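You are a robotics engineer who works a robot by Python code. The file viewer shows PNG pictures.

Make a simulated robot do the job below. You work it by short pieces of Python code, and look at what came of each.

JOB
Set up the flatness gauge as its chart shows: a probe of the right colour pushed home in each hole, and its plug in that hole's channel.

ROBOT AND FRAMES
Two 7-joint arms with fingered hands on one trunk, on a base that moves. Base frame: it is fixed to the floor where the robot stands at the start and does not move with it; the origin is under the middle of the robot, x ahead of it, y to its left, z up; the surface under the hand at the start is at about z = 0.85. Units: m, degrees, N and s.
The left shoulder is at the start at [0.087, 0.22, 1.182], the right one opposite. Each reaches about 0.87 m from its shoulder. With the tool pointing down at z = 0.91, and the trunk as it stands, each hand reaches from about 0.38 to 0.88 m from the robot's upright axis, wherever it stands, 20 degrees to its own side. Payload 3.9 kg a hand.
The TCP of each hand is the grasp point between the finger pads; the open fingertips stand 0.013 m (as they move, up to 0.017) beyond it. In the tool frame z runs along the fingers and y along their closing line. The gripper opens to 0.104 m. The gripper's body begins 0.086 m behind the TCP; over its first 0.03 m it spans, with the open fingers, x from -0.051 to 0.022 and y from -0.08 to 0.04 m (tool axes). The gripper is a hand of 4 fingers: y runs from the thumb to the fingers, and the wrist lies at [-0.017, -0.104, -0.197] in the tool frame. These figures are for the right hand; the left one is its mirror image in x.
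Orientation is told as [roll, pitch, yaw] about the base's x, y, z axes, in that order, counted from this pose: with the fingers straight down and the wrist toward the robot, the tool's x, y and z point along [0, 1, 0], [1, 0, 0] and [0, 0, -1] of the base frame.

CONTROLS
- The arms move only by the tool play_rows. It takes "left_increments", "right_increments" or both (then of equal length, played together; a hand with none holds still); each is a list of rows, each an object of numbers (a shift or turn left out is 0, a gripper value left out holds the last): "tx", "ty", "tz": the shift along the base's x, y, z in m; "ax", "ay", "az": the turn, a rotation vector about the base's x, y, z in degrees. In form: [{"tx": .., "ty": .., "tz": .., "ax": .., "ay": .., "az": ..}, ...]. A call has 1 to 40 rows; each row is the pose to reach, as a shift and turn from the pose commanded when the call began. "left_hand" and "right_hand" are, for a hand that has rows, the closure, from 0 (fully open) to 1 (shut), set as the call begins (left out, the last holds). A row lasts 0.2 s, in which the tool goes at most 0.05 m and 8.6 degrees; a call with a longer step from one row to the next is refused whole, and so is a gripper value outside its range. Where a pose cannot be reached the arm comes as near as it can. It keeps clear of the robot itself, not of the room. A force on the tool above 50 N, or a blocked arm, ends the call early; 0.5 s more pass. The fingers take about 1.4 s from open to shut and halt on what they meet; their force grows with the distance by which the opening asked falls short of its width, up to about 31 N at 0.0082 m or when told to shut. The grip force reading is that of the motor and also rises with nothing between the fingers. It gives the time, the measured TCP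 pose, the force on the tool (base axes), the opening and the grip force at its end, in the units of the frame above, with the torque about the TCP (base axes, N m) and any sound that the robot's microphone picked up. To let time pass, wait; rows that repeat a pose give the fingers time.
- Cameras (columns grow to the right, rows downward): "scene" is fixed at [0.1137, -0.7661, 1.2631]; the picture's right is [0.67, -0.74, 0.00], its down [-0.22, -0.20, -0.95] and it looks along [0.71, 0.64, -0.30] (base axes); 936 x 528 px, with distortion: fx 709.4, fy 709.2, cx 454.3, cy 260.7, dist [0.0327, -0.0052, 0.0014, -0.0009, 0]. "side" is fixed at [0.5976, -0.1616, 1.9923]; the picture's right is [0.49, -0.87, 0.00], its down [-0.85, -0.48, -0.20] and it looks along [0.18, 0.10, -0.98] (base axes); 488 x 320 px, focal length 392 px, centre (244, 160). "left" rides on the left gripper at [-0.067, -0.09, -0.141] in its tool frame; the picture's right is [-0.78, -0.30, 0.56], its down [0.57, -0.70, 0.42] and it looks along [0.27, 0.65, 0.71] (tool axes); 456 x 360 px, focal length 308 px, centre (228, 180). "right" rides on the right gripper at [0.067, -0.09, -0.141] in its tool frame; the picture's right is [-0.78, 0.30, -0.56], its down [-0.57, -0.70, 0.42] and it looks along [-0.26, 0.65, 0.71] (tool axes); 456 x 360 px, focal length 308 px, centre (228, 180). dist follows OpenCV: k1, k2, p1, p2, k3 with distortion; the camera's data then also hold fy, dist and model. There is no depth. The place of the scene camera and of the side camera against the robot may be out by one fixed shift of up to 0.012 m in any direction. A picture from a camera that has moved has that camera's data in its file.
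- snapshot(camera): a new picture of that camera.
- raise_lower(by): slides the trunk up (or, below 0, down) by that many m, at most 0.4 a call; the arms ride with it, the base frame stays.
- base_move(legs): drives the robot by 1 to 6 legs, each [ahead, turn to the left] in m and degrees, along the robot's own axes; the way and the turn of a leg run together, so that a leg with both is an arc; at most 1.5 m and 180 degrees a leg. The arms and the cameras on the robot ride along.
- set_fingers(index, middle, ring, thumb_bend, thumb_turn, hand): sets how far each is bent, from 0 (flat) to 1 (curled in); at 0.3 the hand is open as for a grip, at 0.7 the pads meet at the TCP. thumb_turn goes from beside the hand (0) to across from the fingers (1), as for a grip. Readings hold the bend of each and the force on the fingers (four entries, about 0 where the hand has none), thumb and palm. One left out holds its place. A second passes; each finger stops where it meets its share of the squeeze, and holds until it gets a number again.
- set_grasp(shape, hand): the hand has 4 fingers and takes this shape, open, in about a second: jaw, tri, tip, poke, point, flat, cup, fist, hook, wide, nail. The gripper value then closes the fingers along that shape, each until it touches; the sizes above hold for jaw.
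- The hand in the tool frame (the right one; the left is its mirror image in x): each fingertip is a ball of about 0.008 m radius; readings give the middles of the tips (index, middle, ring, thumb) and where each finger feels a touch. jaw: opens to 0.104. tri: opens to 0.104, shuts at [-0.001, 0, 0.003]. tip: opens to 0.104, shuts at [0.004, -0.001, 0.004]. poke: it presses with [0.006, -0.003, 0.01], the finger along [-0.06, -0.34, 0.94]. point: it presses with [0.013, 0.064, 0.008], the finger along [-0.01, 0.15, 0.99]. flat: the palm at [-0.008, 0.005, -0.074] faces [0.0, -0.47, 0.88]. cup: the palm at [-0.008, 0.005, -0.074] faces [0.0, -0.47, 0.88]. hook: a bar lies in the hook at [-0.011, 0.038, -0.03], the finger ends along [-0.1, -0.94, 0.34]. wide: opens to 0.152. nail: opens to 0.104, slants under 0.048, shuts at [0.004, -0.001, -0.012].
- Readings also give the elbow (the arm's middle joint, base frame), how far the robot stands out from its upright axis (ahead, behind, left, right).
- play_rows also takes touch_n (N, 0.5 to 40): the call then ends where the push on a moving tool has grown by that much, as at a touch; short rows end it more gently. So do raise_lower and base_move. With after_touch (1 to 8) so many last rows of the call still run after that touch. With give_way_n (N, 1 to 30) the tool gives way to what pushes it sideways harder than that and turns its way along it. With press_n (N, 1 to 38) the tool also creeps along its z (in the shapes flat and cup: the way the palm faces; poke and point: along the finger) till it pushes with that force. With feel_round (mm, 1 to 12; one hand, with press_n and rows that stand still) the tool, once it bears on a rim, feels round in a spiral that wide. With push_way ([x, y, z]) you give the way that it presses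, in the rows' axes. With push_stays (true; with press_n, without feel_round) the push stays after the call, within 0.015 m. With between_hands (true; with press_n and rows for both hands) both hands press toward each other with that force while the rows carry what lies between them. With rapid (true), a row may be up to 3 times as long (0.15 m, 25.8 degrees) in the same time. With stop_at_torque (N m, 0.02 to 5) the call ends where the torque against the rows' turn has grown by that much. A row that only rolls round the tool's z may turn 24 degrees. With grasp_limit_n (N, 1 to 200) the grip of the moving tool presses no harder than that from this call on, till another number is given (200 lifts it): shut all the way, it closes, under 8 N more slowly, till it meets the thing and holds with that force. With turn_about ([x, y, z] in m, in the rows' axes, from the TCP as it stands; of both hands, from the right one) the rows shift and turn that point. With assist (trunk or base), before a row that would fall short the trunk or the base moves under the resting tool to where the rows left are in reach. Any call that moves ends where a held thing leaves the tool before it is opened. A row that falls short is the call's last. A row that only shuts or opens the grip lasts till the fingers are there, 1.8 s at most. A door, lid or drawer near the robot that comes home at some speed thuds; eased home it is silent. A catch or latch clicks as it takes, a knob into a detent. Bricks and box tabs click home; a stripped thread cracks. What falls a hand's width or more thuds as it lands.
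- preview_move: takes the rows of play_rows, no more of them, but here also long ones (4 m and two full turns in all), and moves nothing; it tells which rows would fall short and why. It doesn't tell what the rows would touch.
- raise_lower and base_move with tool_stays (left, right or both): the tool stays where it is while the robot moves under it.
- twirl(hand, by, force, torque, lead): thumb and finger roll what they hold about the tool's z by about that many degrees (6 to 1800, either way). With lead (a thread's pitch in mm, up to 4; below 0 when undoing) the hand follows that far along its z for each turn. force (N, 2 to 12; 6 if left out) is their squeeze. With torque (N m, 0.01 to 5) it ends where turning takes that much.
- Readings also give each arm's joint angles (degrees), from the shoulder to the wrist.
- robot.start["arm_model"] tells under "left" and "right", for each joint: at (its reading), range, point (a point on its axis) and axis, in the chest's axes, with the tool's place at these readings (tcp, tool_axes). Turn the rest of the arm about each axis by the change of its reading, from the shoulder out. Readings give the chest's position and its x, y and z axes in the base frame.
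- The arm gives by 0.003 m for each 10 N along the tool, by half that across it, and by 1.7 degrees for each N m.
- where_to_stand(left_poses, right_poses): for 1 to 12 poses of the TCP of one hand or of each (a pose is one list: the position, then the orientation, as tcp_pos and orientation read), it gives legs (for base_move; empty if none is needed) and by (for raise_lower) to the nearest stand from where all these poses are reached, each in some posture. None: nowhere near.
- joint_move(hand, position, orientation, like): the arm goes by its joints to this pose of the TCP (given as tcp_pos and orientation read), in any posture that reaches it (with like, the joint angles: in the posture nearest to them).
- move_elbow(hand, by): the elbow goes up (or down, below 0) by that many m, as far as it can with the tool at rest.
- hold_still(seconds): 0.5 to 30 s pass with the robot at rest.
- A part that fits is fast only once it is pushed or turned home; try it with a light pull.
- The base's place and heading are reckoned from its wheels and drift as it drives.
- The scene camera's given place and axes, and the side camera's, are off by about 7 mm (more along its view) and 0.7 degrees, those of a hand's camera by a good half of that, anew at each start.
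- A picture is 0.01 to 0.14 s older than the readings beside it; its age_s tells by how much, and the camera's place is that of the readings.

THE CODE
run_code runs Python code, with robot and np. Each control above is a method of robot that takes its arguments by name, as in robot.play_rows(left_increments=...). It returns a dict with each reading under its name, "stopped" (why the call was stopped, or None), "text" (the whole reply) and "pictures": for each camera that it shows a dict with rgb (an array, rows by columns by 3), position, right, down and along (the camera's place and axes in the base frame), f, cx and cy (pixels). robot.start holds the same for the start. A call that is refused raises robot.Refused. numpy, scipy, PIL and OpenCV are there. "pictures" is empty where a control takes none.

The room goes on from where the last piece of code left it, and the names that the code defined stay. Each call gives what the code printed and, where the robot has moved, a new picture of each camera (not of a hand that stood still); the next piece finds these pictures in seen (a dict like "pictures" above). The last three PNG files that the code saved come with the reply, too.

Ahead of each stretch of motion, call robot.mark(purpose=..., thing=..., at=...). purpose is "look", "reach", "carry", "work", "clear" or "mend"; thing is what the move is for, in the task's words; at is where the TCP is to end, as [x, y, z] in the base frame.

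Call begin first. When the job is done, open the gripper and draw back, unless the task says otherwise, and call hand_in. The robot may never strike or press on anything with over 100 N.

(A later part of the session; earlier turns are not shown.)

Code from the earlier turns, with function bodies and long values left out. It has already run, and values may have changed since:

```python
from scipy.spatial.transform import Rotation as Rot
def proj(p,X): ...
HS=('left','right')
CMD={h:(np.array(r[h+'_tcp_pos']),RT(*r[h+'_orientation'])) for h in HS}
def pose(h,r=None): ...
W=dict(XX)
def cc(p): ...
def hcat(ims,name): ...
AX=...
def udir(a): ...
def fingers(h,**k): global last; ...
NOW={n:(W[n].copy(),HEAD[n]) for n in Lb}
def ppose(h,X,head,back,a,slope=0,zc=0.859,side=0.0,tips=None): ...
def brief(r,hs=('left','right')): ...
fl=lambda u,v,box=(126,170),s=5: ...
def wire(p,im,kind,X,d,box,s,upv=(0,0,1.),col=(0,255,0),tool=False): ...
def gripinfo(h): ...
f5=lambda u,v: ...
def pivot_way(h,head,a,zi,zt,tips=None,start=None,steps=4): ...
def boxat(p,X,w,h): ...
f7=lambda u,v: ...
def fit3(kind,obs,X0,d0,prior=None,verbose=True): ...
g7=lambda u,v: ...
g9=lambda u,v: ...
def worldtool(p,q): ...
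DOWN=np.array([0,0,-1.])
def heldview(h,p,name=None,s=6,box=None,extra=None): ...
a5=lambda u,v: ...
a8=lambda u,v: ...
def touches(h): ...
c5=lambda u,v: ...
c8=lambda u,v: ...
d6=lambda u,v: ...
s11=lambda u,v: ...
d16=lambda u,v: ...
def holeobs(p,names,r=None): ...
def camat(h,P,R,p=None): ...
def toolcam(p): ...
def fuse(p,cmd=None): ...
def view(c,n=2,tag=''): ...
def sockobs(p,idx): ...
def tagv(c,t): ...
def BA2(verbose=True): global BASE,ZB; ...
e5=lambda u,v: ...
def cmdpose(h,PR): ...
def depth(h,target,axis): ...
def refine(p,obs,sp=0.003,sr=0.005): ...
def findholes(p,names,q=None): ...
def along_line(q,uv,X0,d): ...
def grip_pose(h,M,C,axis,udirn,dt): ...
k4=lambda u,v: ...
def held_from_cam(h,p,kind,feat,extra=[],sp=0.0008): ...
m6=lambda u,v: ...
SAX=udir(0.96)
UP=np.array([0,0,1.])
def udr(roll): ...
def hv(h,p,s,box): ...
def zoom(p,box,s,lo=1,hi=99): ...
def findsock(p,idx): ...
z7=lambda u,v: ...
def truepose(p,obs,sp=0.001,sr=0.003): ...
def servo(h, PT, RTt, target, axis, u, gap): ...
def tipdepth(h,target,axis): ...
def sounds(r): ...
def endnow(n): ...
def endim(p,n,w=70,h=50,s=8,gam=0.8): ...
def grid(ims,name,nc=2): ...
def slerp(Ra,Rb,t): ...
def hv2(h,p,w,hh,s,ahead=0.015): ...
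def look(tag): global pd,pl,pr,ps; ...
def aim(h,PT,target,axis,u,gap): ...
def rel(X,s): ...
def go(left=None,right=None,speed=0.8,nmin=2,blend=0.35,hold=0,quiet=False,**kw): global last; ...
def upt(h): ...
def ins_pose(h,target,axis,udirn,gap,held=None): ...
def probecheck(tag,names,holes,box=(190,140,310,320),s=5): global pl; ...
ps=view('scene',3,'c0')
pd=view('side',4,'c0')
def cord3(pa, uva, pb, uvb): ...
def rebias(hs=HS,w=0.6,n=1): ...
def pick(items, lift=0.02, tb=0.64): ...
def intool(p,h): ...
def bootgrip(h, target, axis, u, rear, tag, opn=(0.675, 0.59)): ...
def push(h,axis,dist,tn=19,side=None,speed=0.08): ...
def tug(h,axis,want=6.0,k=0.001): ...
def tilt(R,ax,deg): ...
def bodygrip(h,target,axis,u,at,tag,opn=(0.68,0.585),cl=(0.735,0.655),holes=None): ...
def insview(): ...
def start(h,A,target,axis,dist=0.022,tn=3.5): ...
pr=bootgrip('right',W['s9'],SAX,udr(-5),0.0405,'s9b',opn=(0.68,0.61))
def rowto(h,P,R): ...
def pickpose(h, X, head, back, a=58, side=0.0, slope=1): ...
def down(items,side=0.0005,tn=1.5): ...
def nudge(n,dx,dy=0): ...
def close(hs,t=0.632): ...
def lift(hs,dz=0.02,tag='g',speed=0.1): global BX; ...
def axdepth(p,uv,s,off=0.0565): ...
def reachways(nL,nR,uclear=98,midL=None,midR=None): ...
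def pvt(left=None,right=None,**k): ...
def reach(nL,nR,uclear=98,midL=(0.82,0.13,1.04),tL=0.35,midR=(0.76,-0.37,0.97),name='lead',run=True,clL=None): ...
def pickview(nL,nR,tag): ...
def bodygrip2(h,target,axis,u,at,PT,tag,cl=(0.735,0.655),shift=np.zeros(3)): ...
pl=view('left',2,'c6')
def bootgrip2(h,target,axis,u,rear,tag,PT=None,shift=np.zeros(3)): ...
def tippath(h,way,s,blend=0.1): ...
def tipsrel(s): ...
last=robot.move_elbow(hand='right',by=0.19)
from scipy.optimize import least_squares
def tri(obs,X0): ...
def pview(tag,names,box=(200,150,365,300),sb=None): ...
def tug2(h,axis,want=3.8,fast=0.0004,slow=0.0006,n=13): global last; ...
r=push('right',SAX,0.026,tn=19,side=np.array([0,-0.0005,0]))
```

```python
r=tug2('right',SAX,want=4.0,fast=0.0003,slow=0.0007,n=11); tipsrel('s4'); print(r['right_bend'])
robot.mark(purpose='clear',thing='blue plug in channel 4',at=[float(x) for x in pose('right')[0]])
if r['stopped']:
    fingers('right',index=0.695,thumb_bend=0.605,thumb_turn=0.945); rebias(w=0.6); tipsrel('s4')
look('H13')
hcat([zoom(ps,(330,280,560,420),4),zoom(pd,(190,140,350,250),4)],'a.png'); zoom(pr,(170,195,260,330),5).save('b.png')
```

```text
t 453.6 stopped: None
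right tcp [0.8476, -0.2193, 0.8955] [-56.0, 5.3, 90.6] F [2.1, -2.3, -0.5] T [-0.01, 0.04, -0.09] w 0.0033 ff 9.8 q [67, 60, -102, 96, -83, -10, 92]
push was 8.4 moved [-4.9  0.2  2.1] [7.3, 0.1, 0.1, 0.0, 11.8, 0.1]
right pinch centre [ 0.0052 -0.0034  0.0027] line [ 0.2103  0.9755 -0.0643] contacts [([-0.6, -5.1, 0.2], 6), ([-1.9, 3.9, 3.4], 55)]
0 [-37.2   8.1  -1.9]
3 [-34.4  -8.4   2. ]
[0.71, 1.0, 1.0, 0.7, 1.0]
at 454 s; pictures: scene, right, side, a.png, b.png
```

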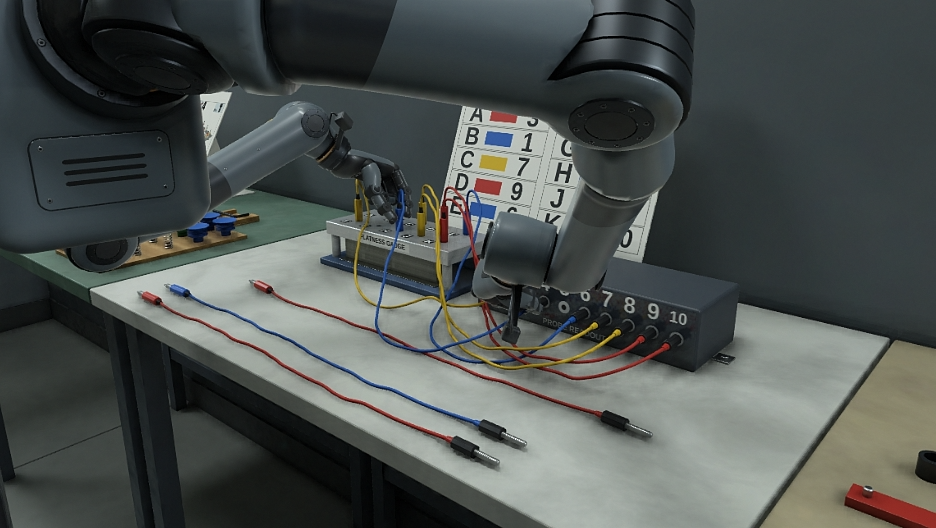

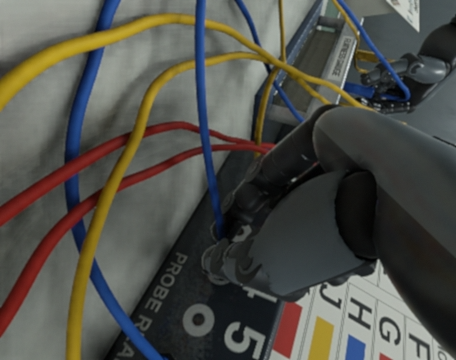

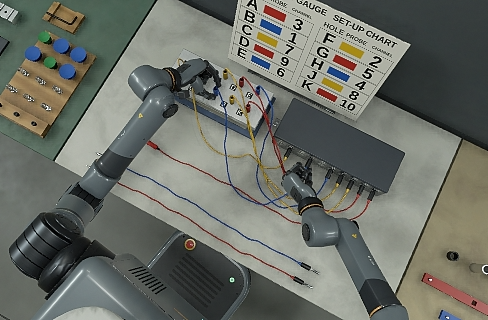

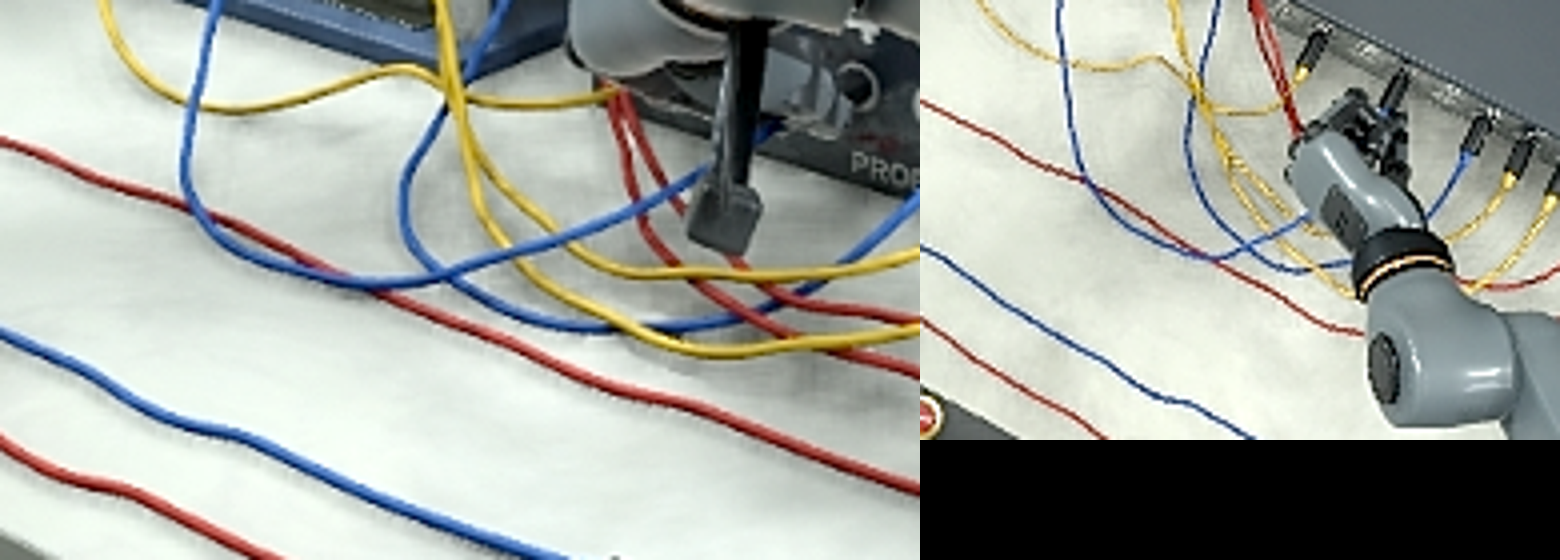

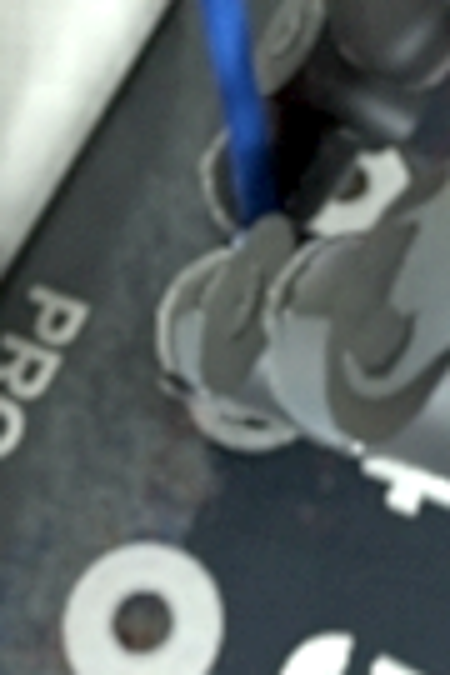

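```python
robot.mark(purpose='work',thing='blue plug in channel 4: light pull',at=[float(x) for x in pose('right')[0]])
r=tug2('right',SAX,want=2.3,slow=0.0006,n=7); tipsrel('s4'); print(r['right_bend'])
look('H14'); hcat([zoom(ps,(520,280,600,335),10),zoom(pd,(280,140,345,195),12)],'a.png')
```

```text
t 454.8 stopped: stopped in row 3 (right hand): the force on the tool changed by as much as was asked; the commanded pose now lies on the row's line, as far along as the tool got
right tcp [0.8473, -0.2206, 0.8956] [-56.0, 5.3, 90.7] F [1.3, -1.2, -0.1] T [0.03, -0.01, -0.08] w 0.003 ff 10.3 q [67, 60, -102, 96, -85, -9, 94]
push was -2.1 moved [-0.3 -1.3  0.1] [8.0, 0.0, 0.0, 0.0, 11.9, 0.0]
right pinch centre [ 0.0052 -0.0034  0.0027] line [ 0.2103  0.9755 -0.0643] contacts [([-1.2, -5.0, -0.2], 6), ([-2.5, 5.0, 3.4], 51)]
0 [-37.5   6.8  -1.8]
3 [-34.7  -9.7   2.1]
[0.71, 1.0, 1.0, 0.7, 1.0]
at 455 s; pictures: scene, side, a.png
```

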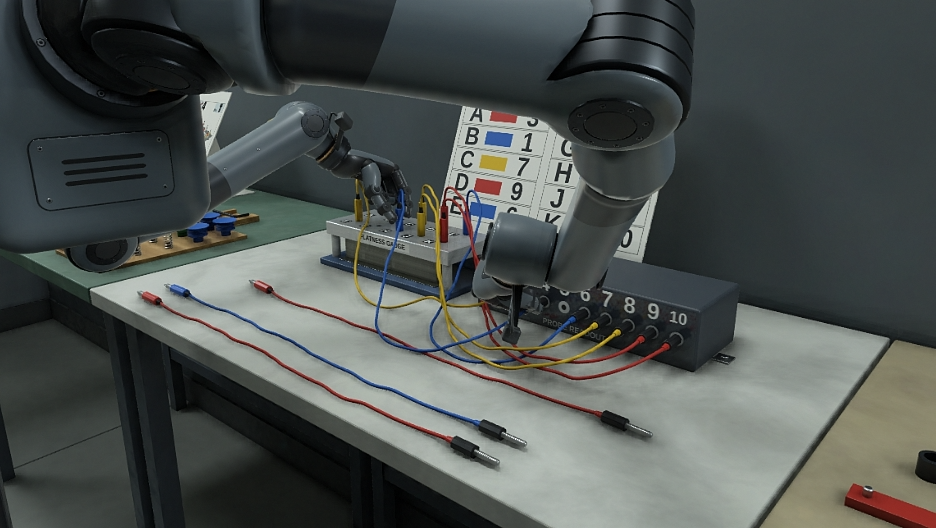

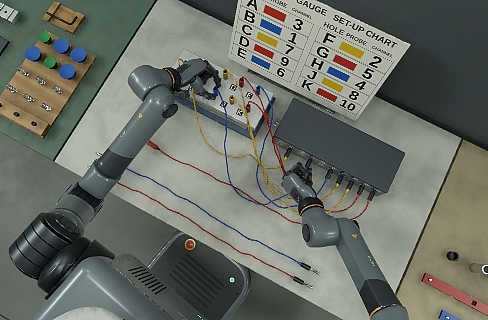

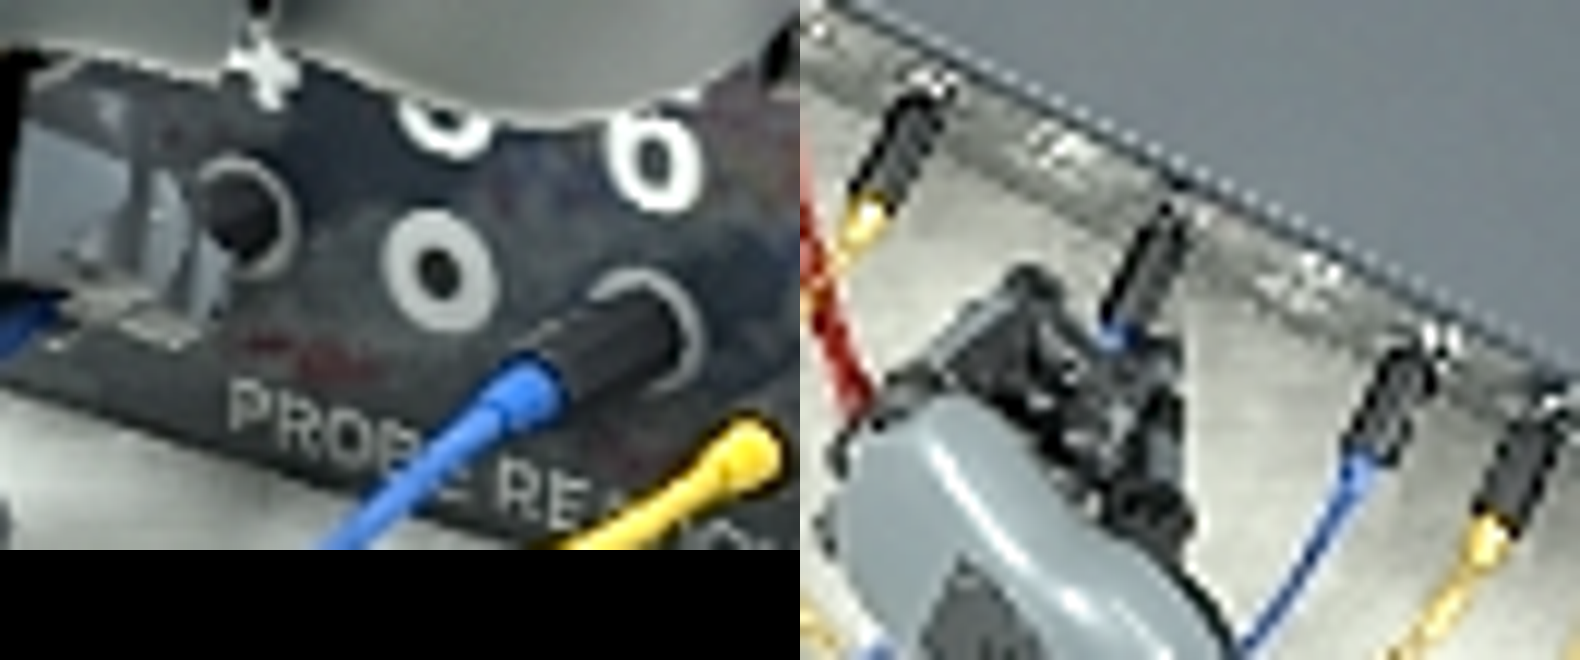

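```python
robot.mark(purpose='clear',thing='blue plug in channel 4',at=[float(x) for x in pose('right')[0]])
fingers('right',index=0.695,thumb_bend=0.625,thumb_turn=0.945); rebias(w=0.6); tipsrel('s4')
if last['right_grip_width']>0.009:
    if reach('5L','5R',clL=(-0.004,0.018,0.04),midL=(0.83,0.125,1.05),tL=0.3,midR=(0.775,-0.27,0.985),name='red lead: probe and plug'): pickview('5L','5R','h5')
```

```text
right w 0.0174 ff 0.2 bend [0.68, 1.0, 1.0, 0.6, 0.95] F [-0.7, -0.5, -0.6] stopped None
right index [ 0.8451 -0.2093  0.8869] thumb [ 0.8447 -0.2423  0.8907] tool [0.0081 0.0102 0.0037] [ 0.008  -0.023   0.0026] forces [0.0, 0.0, 0.0, 0.1, 0.0, 0.1] {}
left err-bias [-1.5  0.9 -0. ]
right err-bias [-0.6  2.   1. ]
0 [-37.4  13.8  -3.1]
3 [-38.3 -19.2   0.6]
(16, 'every row is in reach')
t 460.4 stopped: None
left tcp [0.7135, 0.2037, 0.8959] [57.9, 5.3, 5.8] F [-0.4, -0.2, 0.4] T [0.03, -0.04, -0.03] w 0.0222 ff 0.2 q [2, 48, -53, 121, -24, -115, 42]
right tcp [0.7227, -0.43, 0.8955] [-56.4, 5.3, -3.7] F [-0.4, 0.0, -0.2] T [0.03, 0.02, 0.03] w 0.0152 ff 0.0 q [69, 60, -115, 120, 14, -97, 73]
left w 0.0155 ff 0.2 bend [0.73, 1.0, 1.0, 0.6, 0.96] F [-0.5, -0.2, -0.5] stopped None
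left index [0.7139 0.2001 0.8905] thumb [0.6839 0.1994 0.8914] tool [-0.0067  0.0005  0.0001] [-0.0071 -0.0294  0.0031] forces [0.0, 0.0, 0.1, 0.1, 0.0, 0.1] {}
right w 0.0152 ff 0.0 bend [0.73, 1.0, 1.0, 0.6, 0.95] F [0.5, -0.1, 0.3] stopped None
right index [ 0.7237 -0.4261  0.8901] thumb [ 0.6934 -0.427   0.8904] tool [ 0.0068  0.0013 -0.0004] [ 0.0074 -0.0288  0.0033] forces [0.1, 0.0, 0.1, 0.1, 0.1, 0.1] {}
left err-bias [ 1.  -2.2 -0. ]
right err-bias [-2.6  2.  -0.6]
at 462 s; pictures: scene, right, left, side, a.png
```

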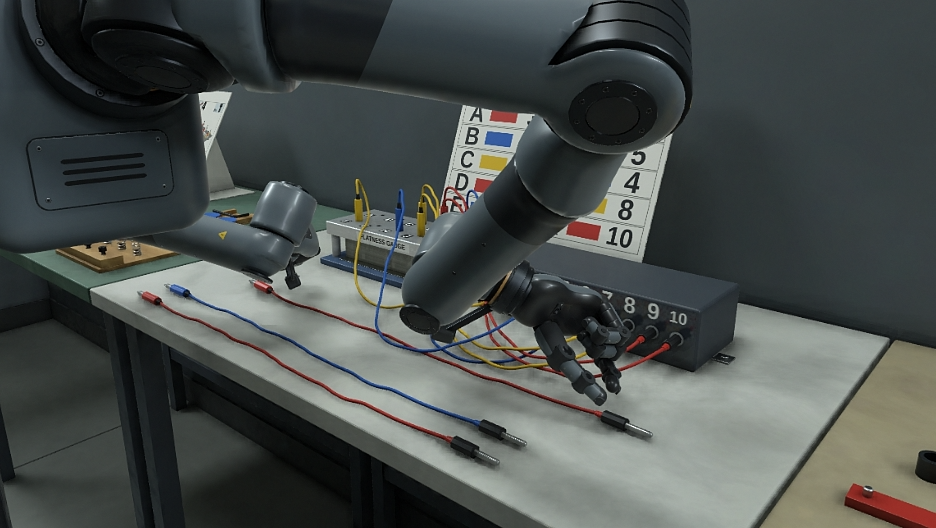

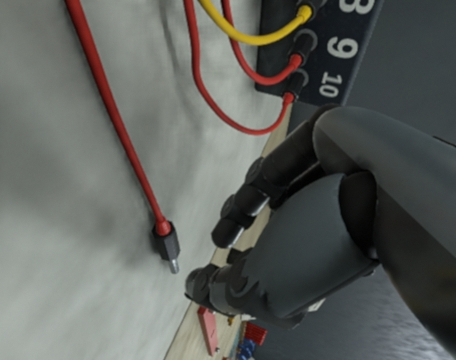

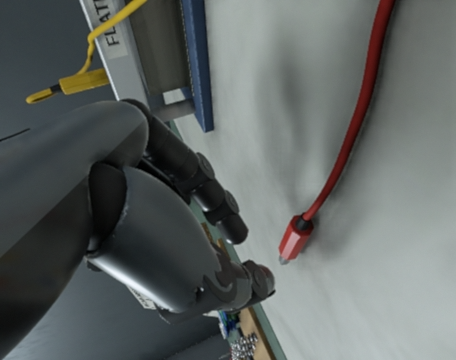

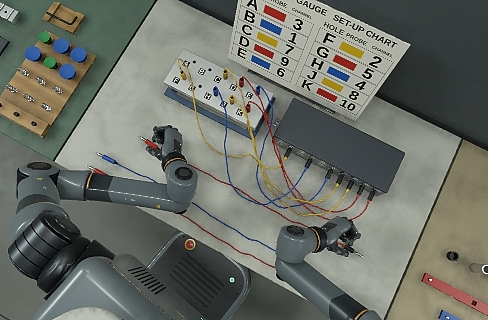

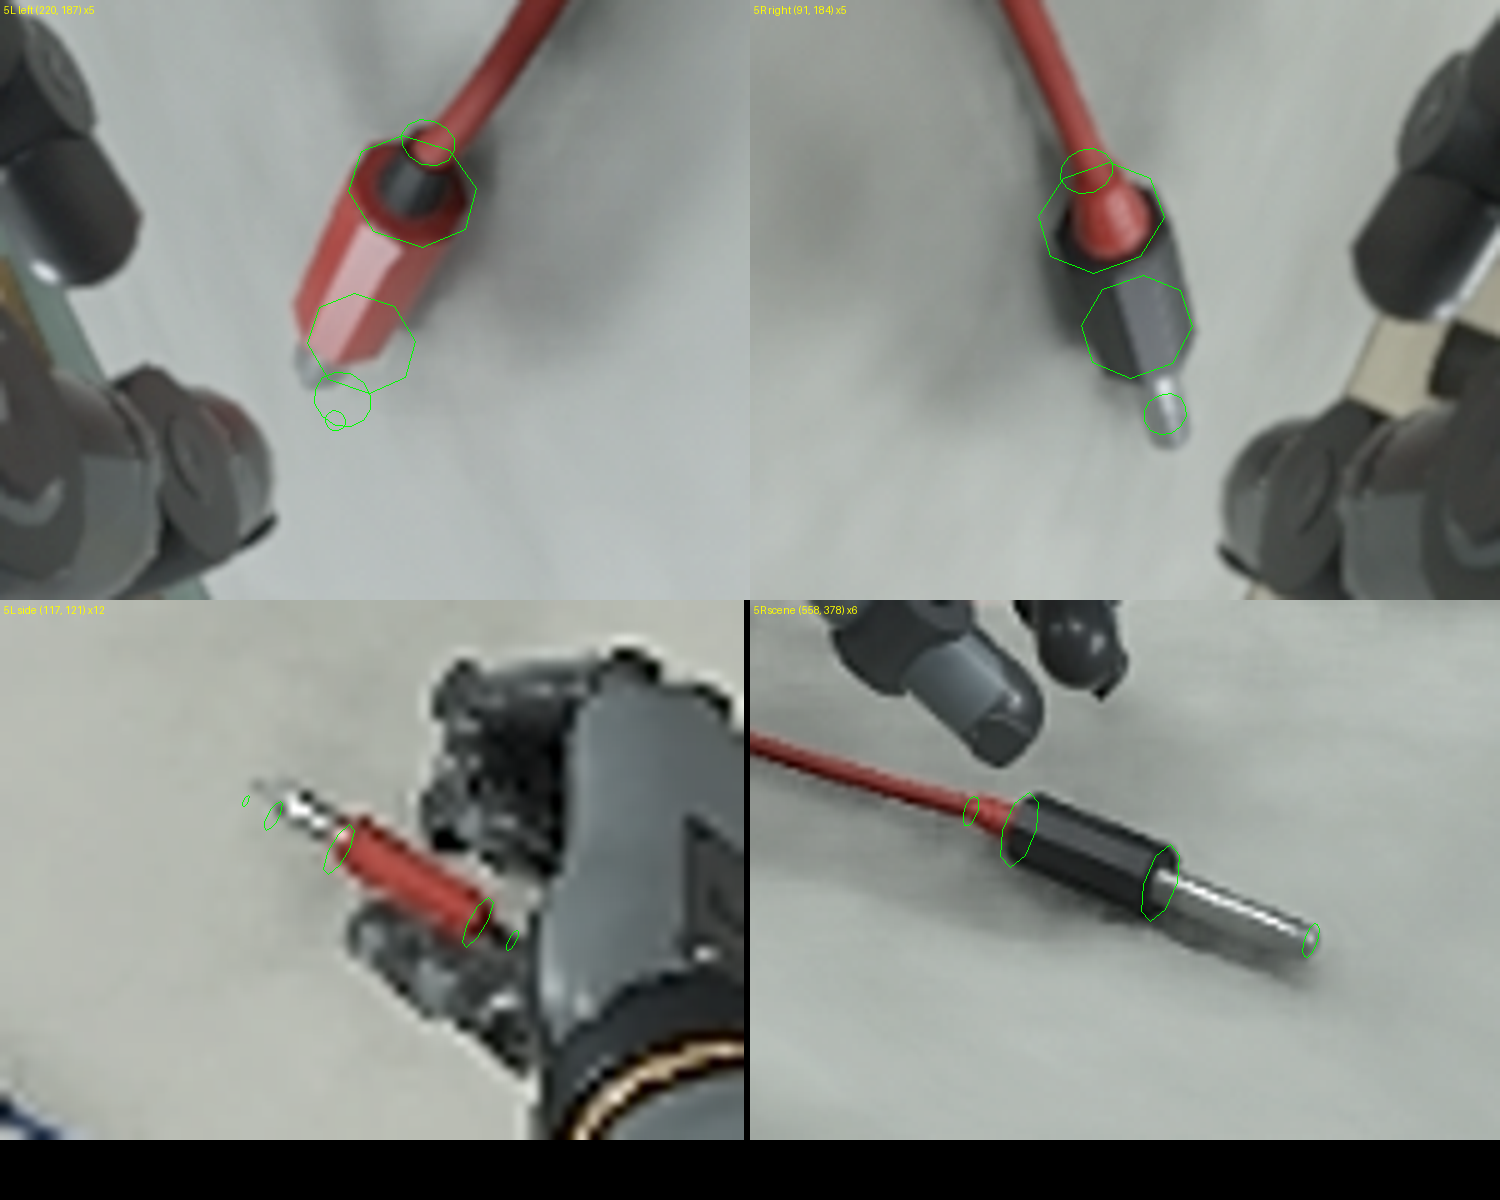

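```python
q=cc(pl)
def flatfit(kind,obs,X0,hd0):
    def f(v):
        X=np.array([v[0],v[1],0.8566]); d=udir(v[2]); return np.concatenate([(proj(cc(p),X+d*AX[kind][k])[0]-np.array(uv))/s for p,k,uv,s in obs])
    s=least_squares(f,[X0[0],X0[1],hd0],x_scale=[0.001,0.001,1]); print(np.round(s.x,4),np.round(s.fun,1)); return np.array([s.x[0],s.x[1],0.8566]),s.x[2]
print(NOW['5L'])
NOW['5L']=flatfit('probe',[(pl,'rear',(302,225.2),1),(pl,'front',(289,250),1.5),(pl,'tip',(282.4,263),1.5),(pd,'front',(117+352/12,121+238/12),0.5),(pd,'rear',(117+480/12,121+318/12),0.5)],*NOW['5L'])
nudge('5R',0.0003)
grid([endim(pl,'5L',150,120,5,0.7),endim(pd,'5L',62,45,12)],'a.png',2)
```

```text
(array([0.7   , 0.2136, 0.8567]), np.float64(91.3))
[ 0.7022  0.2138 85.68  ] [ 0.3 -0.5  0.1 -0.   0.1 -0.2 -0.8 -0.4 -0.4  0.5]
at 462 s; pictures: a.png
```

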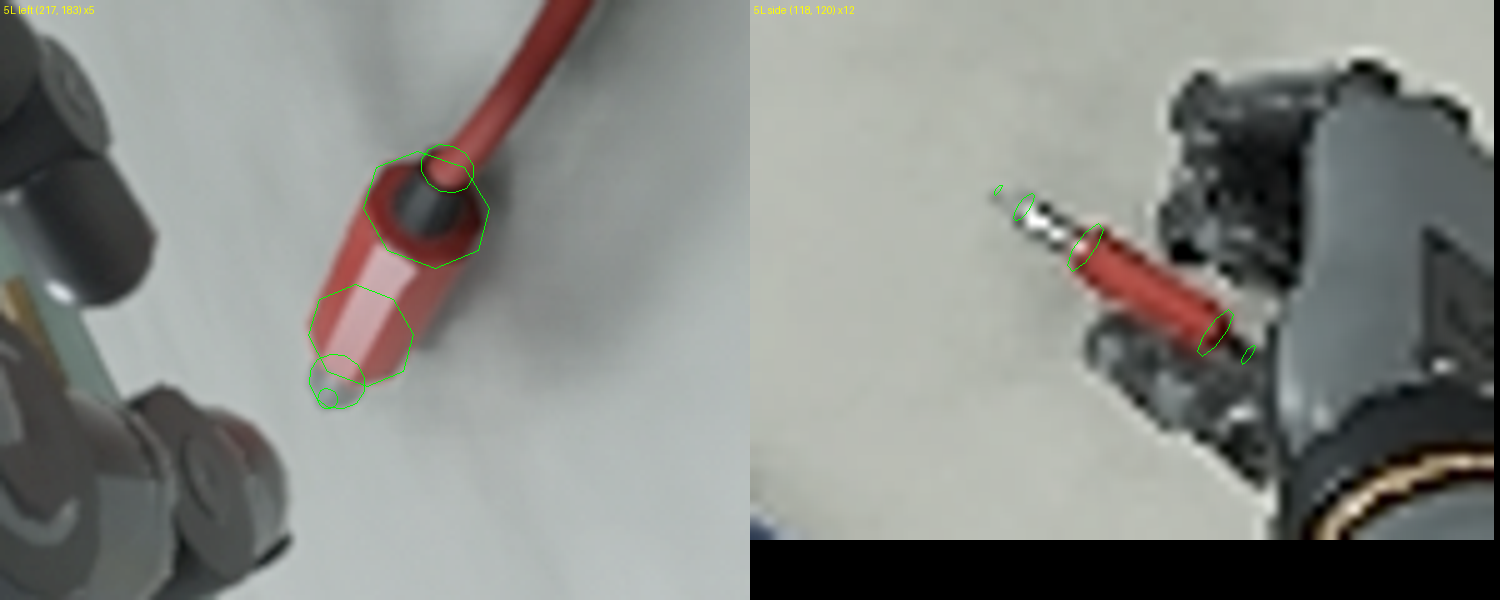

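```python
T=down({'left':('5L',0.010),'right':('5R',0.006)})
close(HS)
for h in HS: print(h,last[h+'_wrist_force'],last[h+'_grip_width'])
```

```text
t 464.7 stopped: stopped in row 4 (left hand): the force on the tool changed by as much as was asked; the commanded pose now lies on the row's line, as far along as the tool got
left tcp [0.715, 0.2051, 0.8646] [58.0, 5.7, 0.4] F [-0.6, -0.3, 1.2] T [-0.02, -0.01, -0.01] w 0.0157 ff 1.0 q [-2, 48, -53, 118, -29, -107, 42]
dz [ 0.   0.  -1.6] [1.8, 0.0, 0.0, 0.0, 0.0, 0.0]
left touch world [[0.7125, 0.2068, 0.8509], None, None, None]
left index [0.715  0.2016 0.8588] thumb [0.685  0.2038 0.8599] tool [-0.0067  0.0005  0.0001] [-0.0071 -0.0294  0.0031] forces [1.8, 0.0, 0.0, 0.0, 0.0, 0.0] {'left_touch': [[-0.0109, -0.0011, 0.0088], None, None, None]}
t 466.2 stopped: stopped in row 5 (right hand): the force on the tool changed by as much as was asked; the commanded pose now lies on the row's line, as far along as the tool got
right tcp [0.7273, -0.4314, 0.8634] [-56.4, 5.4, -3.5] F [-0.4, -0.1, 2.3] T [0.03, 0.01, 0.02] w 0.0184 ff 0.1 q [66, 56, -116, 115, 12, -95, 75]
dz [ 0.   0.  -2.8] [1.1, 0.0, 0.1, 0.1, 0.4, 0.0]
right touch world [[0.7259, -0.4326, 0.8486], None, None, [0.6887, -0.4334, 0.8494]]
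right index [ 0.7283 -0.4274  0.8579] thumb [ 0.6949 -0.427   0.8581] tool [ 0.0068  0.0013 -0.0004] [ 0.0083 -0.032   0.0026] forces [1.1, 0.0, 0.1, 0.1, 0.4, 0.0] {'right_touch': [[0.0116, 0.0001, 0.0093], None, None, [0.0122, -0.0369, 0.0133]]}
left w 0.0093 ff 17.3 bend [0.71, 1.0, 1.0, 0.64, 0.96] F [-2.9, -0.4, 7.9] stopped None
left index [0.7208 0.2032 0.8577] thumb [0.6961 0.2035 0.859 ] tool [-0.0077  0.0082  0.002 ] [-0.0083 -0.0165  0.0029] forces [21.3, 0.1, 0.1, 0.0, 13.2, 0.1] {'left_touch': [[-0.0098, 0.0049, 0.0054], None, None, [-0.0075, -0.0104, 0.004]]}
left pinch centre [-0.008  -0.0042  0.0024] line [ 0.0243  0.999  -0.0364] contacts [([-2.1, -3.3, 3.4], 48), ([0.8, 6.1, 1.1], 14)]
left touch world [[0.7171, 0.2049, 0.8544], None, None, [0.7022, 0.2049, 0.8585]]
right w 0.0093 ff 14.8 bend [0.71, 1.0, 1.0, 0.63, 0.97] F [-1.5, 0.6, 4.9] stopped None
right index [ 0.7328 -0.4306  0.8579] thumb [ 0.7086 -0.4293  0.8598] tool [0.007  0.007  0.0021] [ 0.0071 -0.0173  0.0025] forces [17.1, 0.0, 0.0, 0.0, 12.6, 0.2] {'right_touch': [[0.0088, 0.0015, 0.0048], None, None, [0.0076, -0.0126, 0.0033]]}
right pinch centre [ 0.0071 -0.0052  0.0023] line [-0.0041  0.9999 -0.0165] contacts [([1.8, -5.5, 2.7], 30), ([0.5, 4.7, 0.8], 12)]
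right touch world [[0.727, -0.4315, 0.8554], None, None, [0.7131, -0.43, 0.8585]]
left [-2.3, -0.5, 7.4] 0.0093
right [-1.5, 0.6, 4.9] 0.0093
at 469 s; pictures: scene, right, left, side
```

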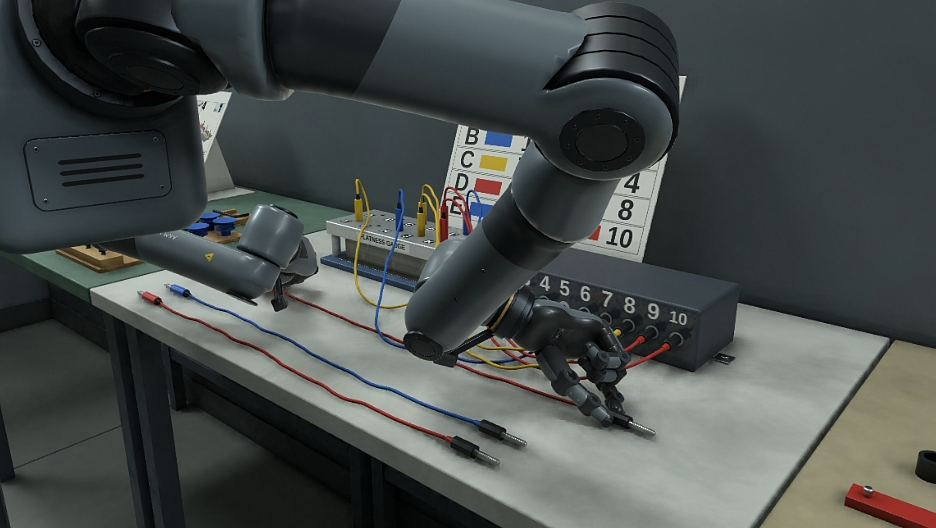

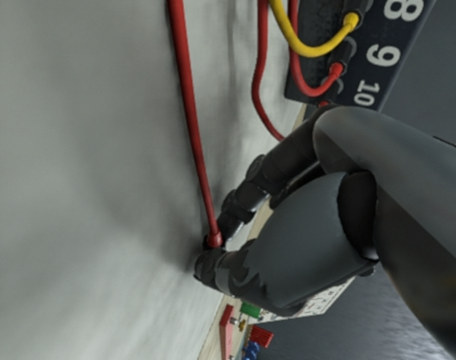

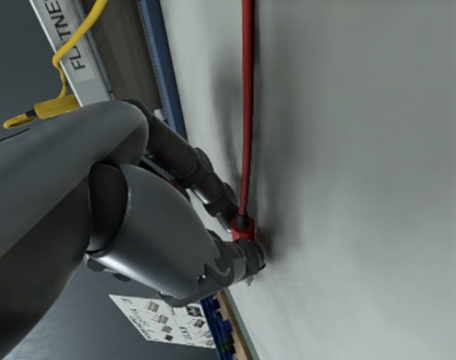

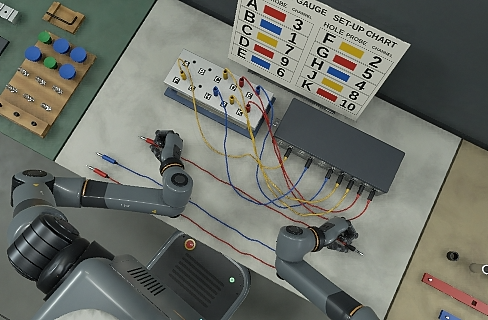

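```python
robot.mark(purpose='carry',thing='red lead: probe to hole G, plug to channel 5',at=[0.92,0.165,1.0])
lift(HS,tag='g5')
```

```text
t 470.3 stopped: None
left tcp [0.7141, 0.2014, 0.8844] [58.1, 5.5, 0.2] F [-0.4, -0.2, -1.2] T [-0.02, 0.0, -0.04] w 0.0094 ff 10.1 q [-2, 48, -52, 121, -29, -109, 40]
right tcp [0.7277, -0.43, 0.8824] [-56.4, 5.3, -3.6] F [-0.8, 0.0, 0.5] T [0.01, -0.01, -0.01] w 0.0096 ff 11.6 q [67, 58, -115, 118, 13, -96, 73]
left pinch centre [-0.008   0.0003  0.0031] line [0.0627 0.9952 0.0753] contacts [([-1.4, -4.1, -1.4], 20), ([-0.5, 5.5, 2.3], 20)]
[10.3, 0.1, 0.1, 0.1, 9.8, 0.1] [0.67, 1.0, 1.0, 0.65, 0.96]
right pinch centre [ 0.0071 -0.005   0.0029] line [-0.0041  0.9995  0.0326] contacts [([0.9, -5.4, 0.1], 10), ([-0.4, 5.0, 0.6], 7)]
[10.8, 0.0, 0.0, 0.1, 10.8, 0.0] [0.71, 1.0, 1.0, 0.62, 0.97]
left err-bias [-0.4  0.7 -0.2]
right err-bias [ 1.6  0.1 -1. ]
{'rs': (598, 383, 678, 433), 'rd': (338, 229, 378, 264), 'ld': (127, 119, 167, 154), 'ls': (222, 247, 302, 297)}
at 470 s; pictures: scene, right, left, side, a.png, b.png
```

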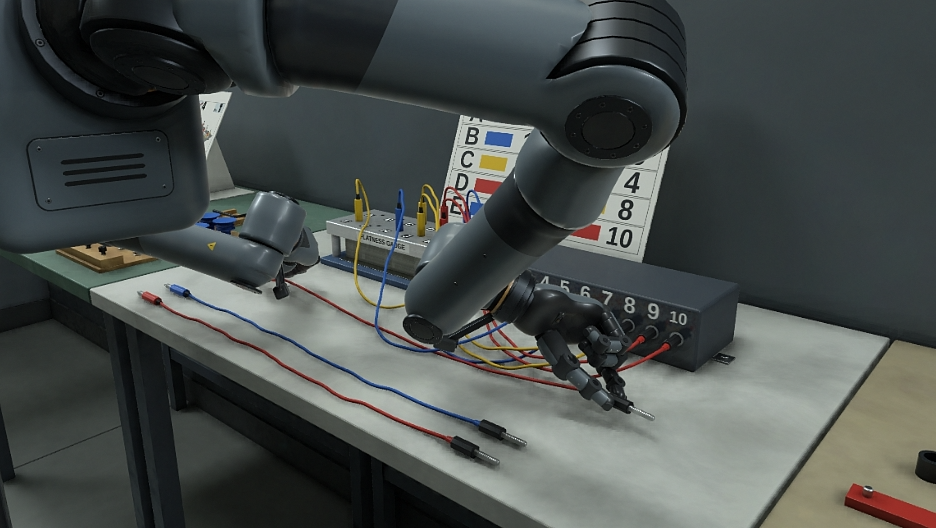

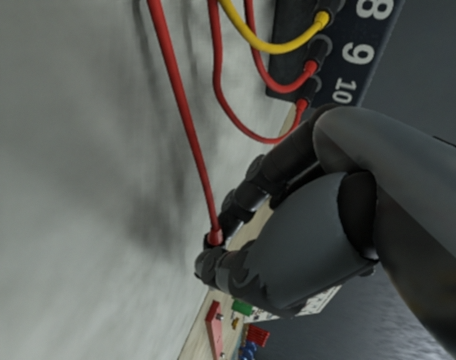

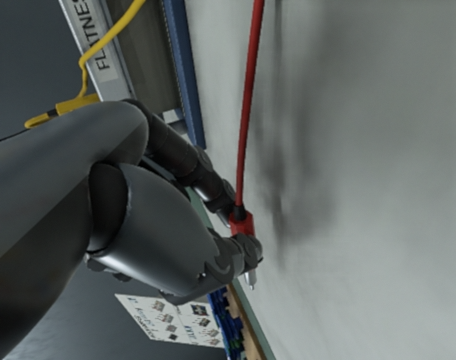

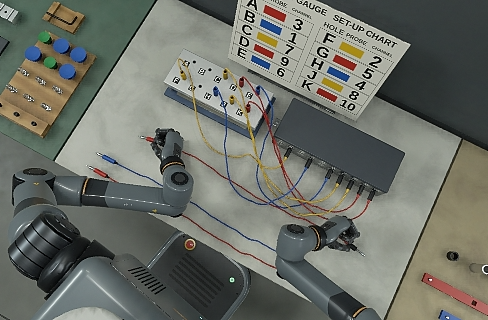

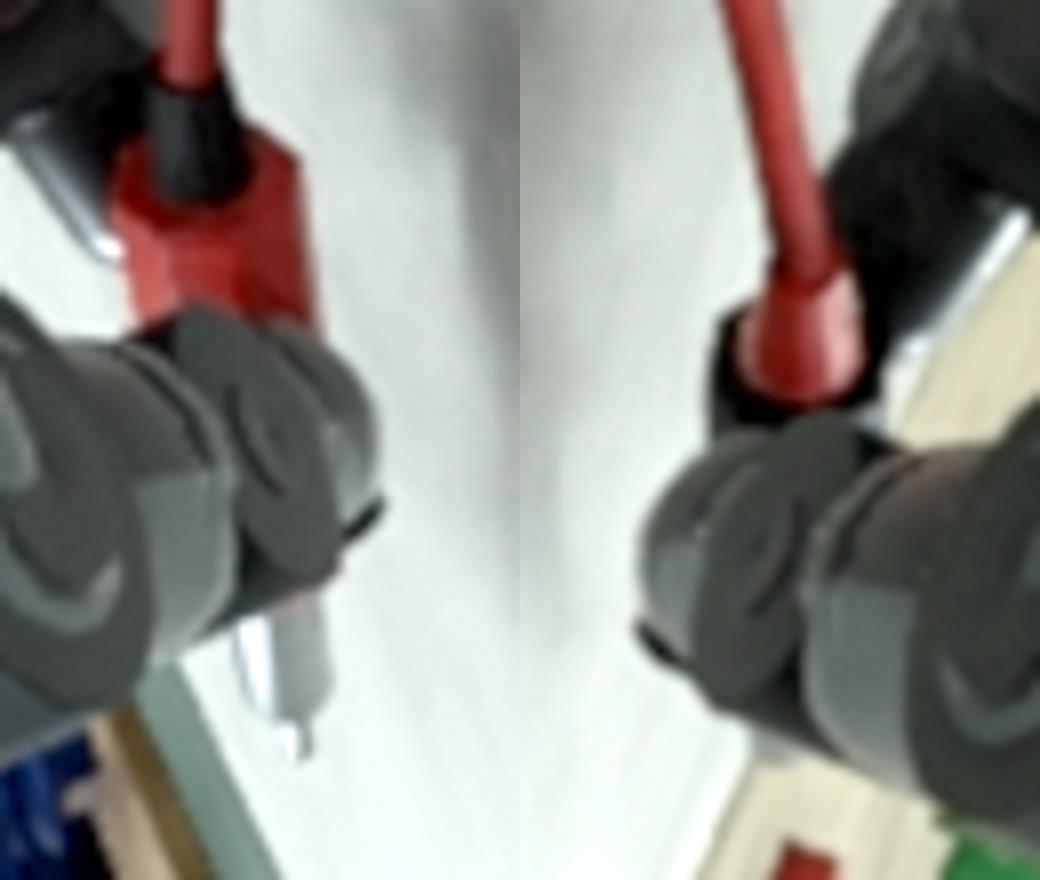

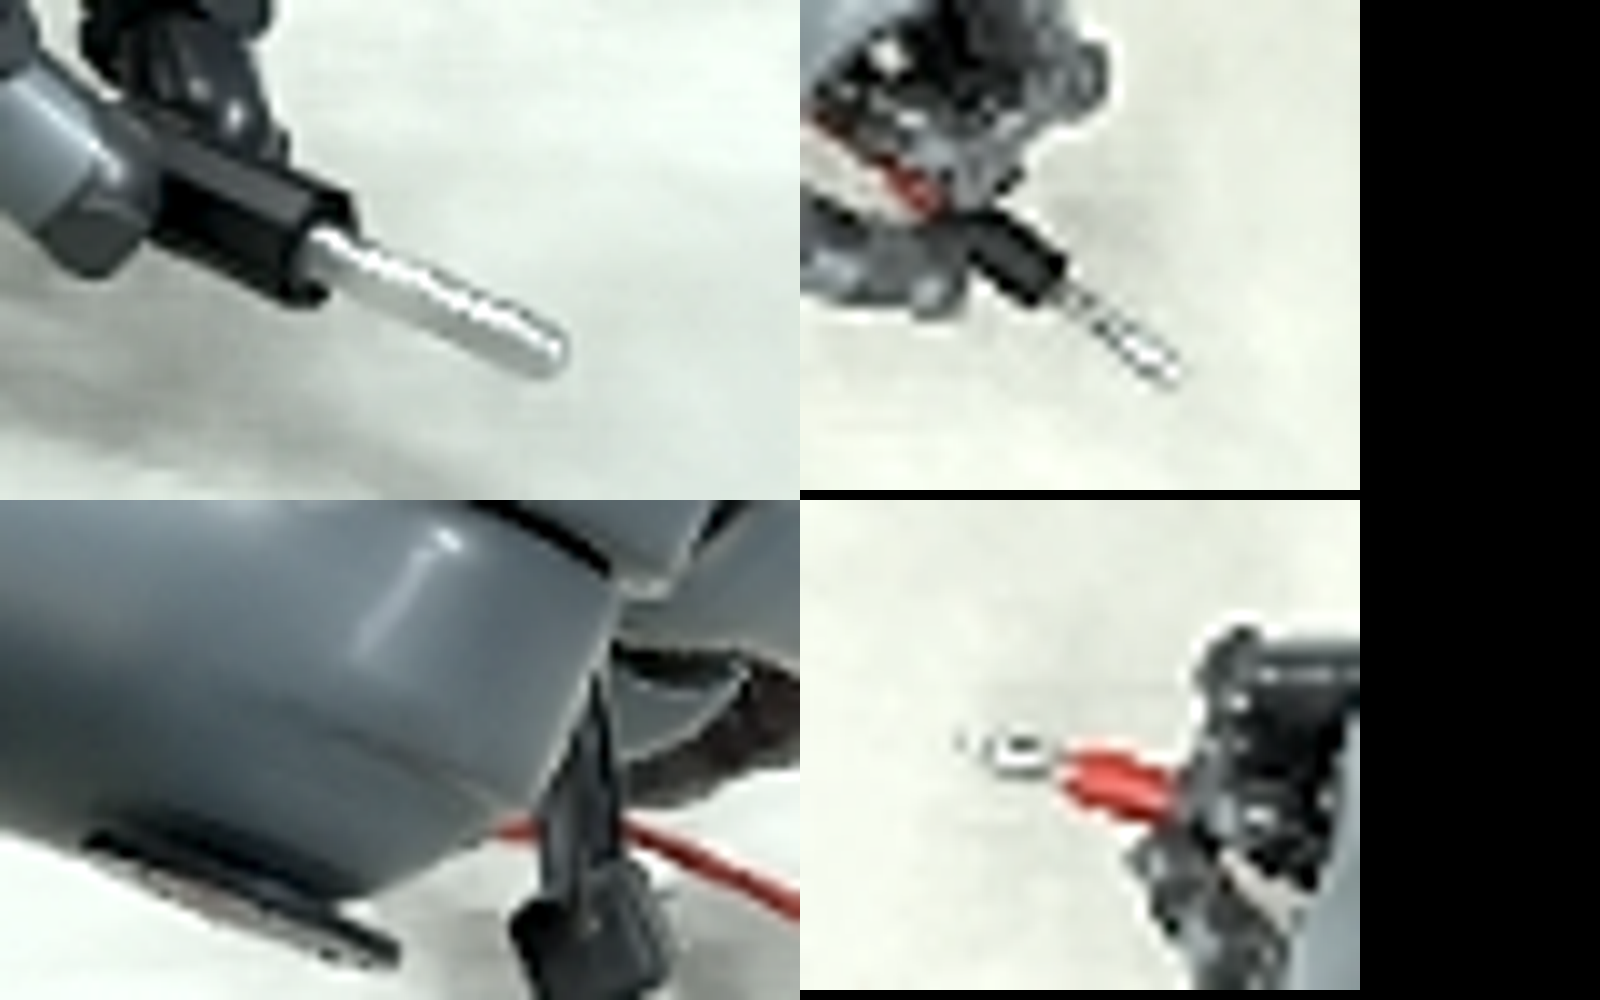

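```python
held_from_cam('left',pl,'probe',[('rear',(240.9,219.4),1.0),('boot',(238.8,204.4),1.2),('tip',(252.3,288.5),1.0)],extra=[(intool(pd,'left'),'front',(146.1,138.4),1.5),(intool(pd,'left'),'tip',(138.4,136.3),1.5)],sp=0.0015)
held_from_cam('right',pr,'plug',[('rear',(214.8,239.8),1.0),('boot',(215.6,229.4),1.0)],extra=[(intool(ps,'right'),'front',(630.2,408),2.0),(intool(ps,'right'),'tip',(653.5,418.8),2.0),(intool(pd,'right'),'front',(356.2,249.4),1.5),(intool(pd,'right'),'tip',(364.6,256),1.5)],sp=0.0015)
insview()
RL0,RR0=CMD['left'][1],CMD['right'][1]; PL0,PR0=CMD['left'][0],CMD['right'][0]
uR=udr(-5); TR=cmdpose('right',ins_pose('right',W['s5'],SAX,uR,0.009))
wr=[(PR0+np.array([-0.045,0.006,0.03]),RR0),(PR0+np.array([-0.04,0.02,0.11]),slerp(RR0,TR[1],0.15)),(np.array([0.735,-0.34,1.01]),slerp(RR0,TR[1],0.6)),(np.array([0.78,-0.255,0.975]),TR[1]),(TR[0]-SAX*0.01+UP*0.012,TR[1]),TR]
for ua in (45,35,25,15):
    uL=udir(ua); TL=cmdpose('left',ins_pose('left',W['G'],DOWN,uL,0.011))
    wl=[(PL0+np.array([-0.045,-0.004,0.03]),RL0),(PL0+np.array([-0.035,-0.015,0.125]),slerp(RL0,TL[1],0.12)),(np.array([0.77,0.165,1.06]),slerp(RL0,TL[1],0.55)),(np.array([0.86,0.155,1.075]),slerp(RL0,TL[1],0.95)),(TL[0]+UP*0.05-np.array([0.008,0.004,0]),TL[1]),TL]
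    print(ua,np.round(TL[0],3),np.round(np.degrees(Rot.from_matrix(TL[1]@RL0.T).magnitude())),pvt(left=wl,right=wr,speed=0.65), pvt(left=wl+[(TL[0]+DOWN*0.045,TL[1])],speed=0.9)[1][:60])
```

```text
probe [-0.0046 -0.0009  0.0116] [ 0.4964 -0.2026  0.8441] [ 0.  -0.7 -0.   0.8 -0.   0.1  0.4  0.1 -0.2 -0.2  0.1  0.  -0. ]
pinch along -9.3 off [ 1.2  0.  -0.7] tilt 59.5
plug [ 0.0036 -0.0058  0.0114] [-0.5453 -0.0501  0.8368] [ 0.2  0.1 -0.  -0.3  0.2  0.2  0.2 -0.  -0.1  0.1  0.2 -0.2 -0.3  0.7 -0.2]
pinch along -9.1 off [-1.5  1.  -0.9] tilt 56.9
45 [0.912 0.169 1.   ] 101.0 (24, "left hand would fall short: row 7, 8, 9, 10, 11, 12, 13, 14, 15, 16, 17, 18, 19, 20, 21, 22, 23, 24 (row 7: the arm would meet the robot's body; short by 0.008 m and 3.0 degrees; another posture of th") left hand would fall short: row 5, 6, 7, 8, 9, 10, 11, 12, 1
35 [0.913 0.168 1.   ] 105.0 (24, "left hand would fall short: row 7, 8, 9, 10, 11, 12, 13, 14, 15, 16, 17, 18, 19, 20, 21, 22, 23, 24 (row 7: the arm would meet the robot's body; short by 0.012 m and 5.0 degrees; another posture of th") left hand would fall short: row 5, 6, 7, 8, 9, 10, 11, 12, 1
25 [0.914 0.166 1.   ] 110.0 (25, "left hand would fall short: row 7, 8, 9, 10, 11, 12, 13, 14, 15, 16, 17, 18, 19, 20, 21, 22, 23, 24, 25 (row 7: the arm would meet the robot's body; short by 0.012 m and 6.0 degrees; another posture o") left hand would fall short: row 5, 6, 7, 8, 9, 10, 11, 12, 1
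15 [0.915 0.165 1.   ] 115.0 (26, "left hand would fall short: row 7, 8, 9, 10, 11, 12, 13, 14, 15, 16, 17, 18, 19, 20, 21, 22, 23, 24, 25, 26 (row 7: the arm would meet the robot's body; short by 0.012 m and 5.0 degrees; another postu") left hand would fall short: row 5, 6, 7, 8, 9, 10, 11, 12, 1
at 470 s; pictures: scene, side, a.png, b.png
```

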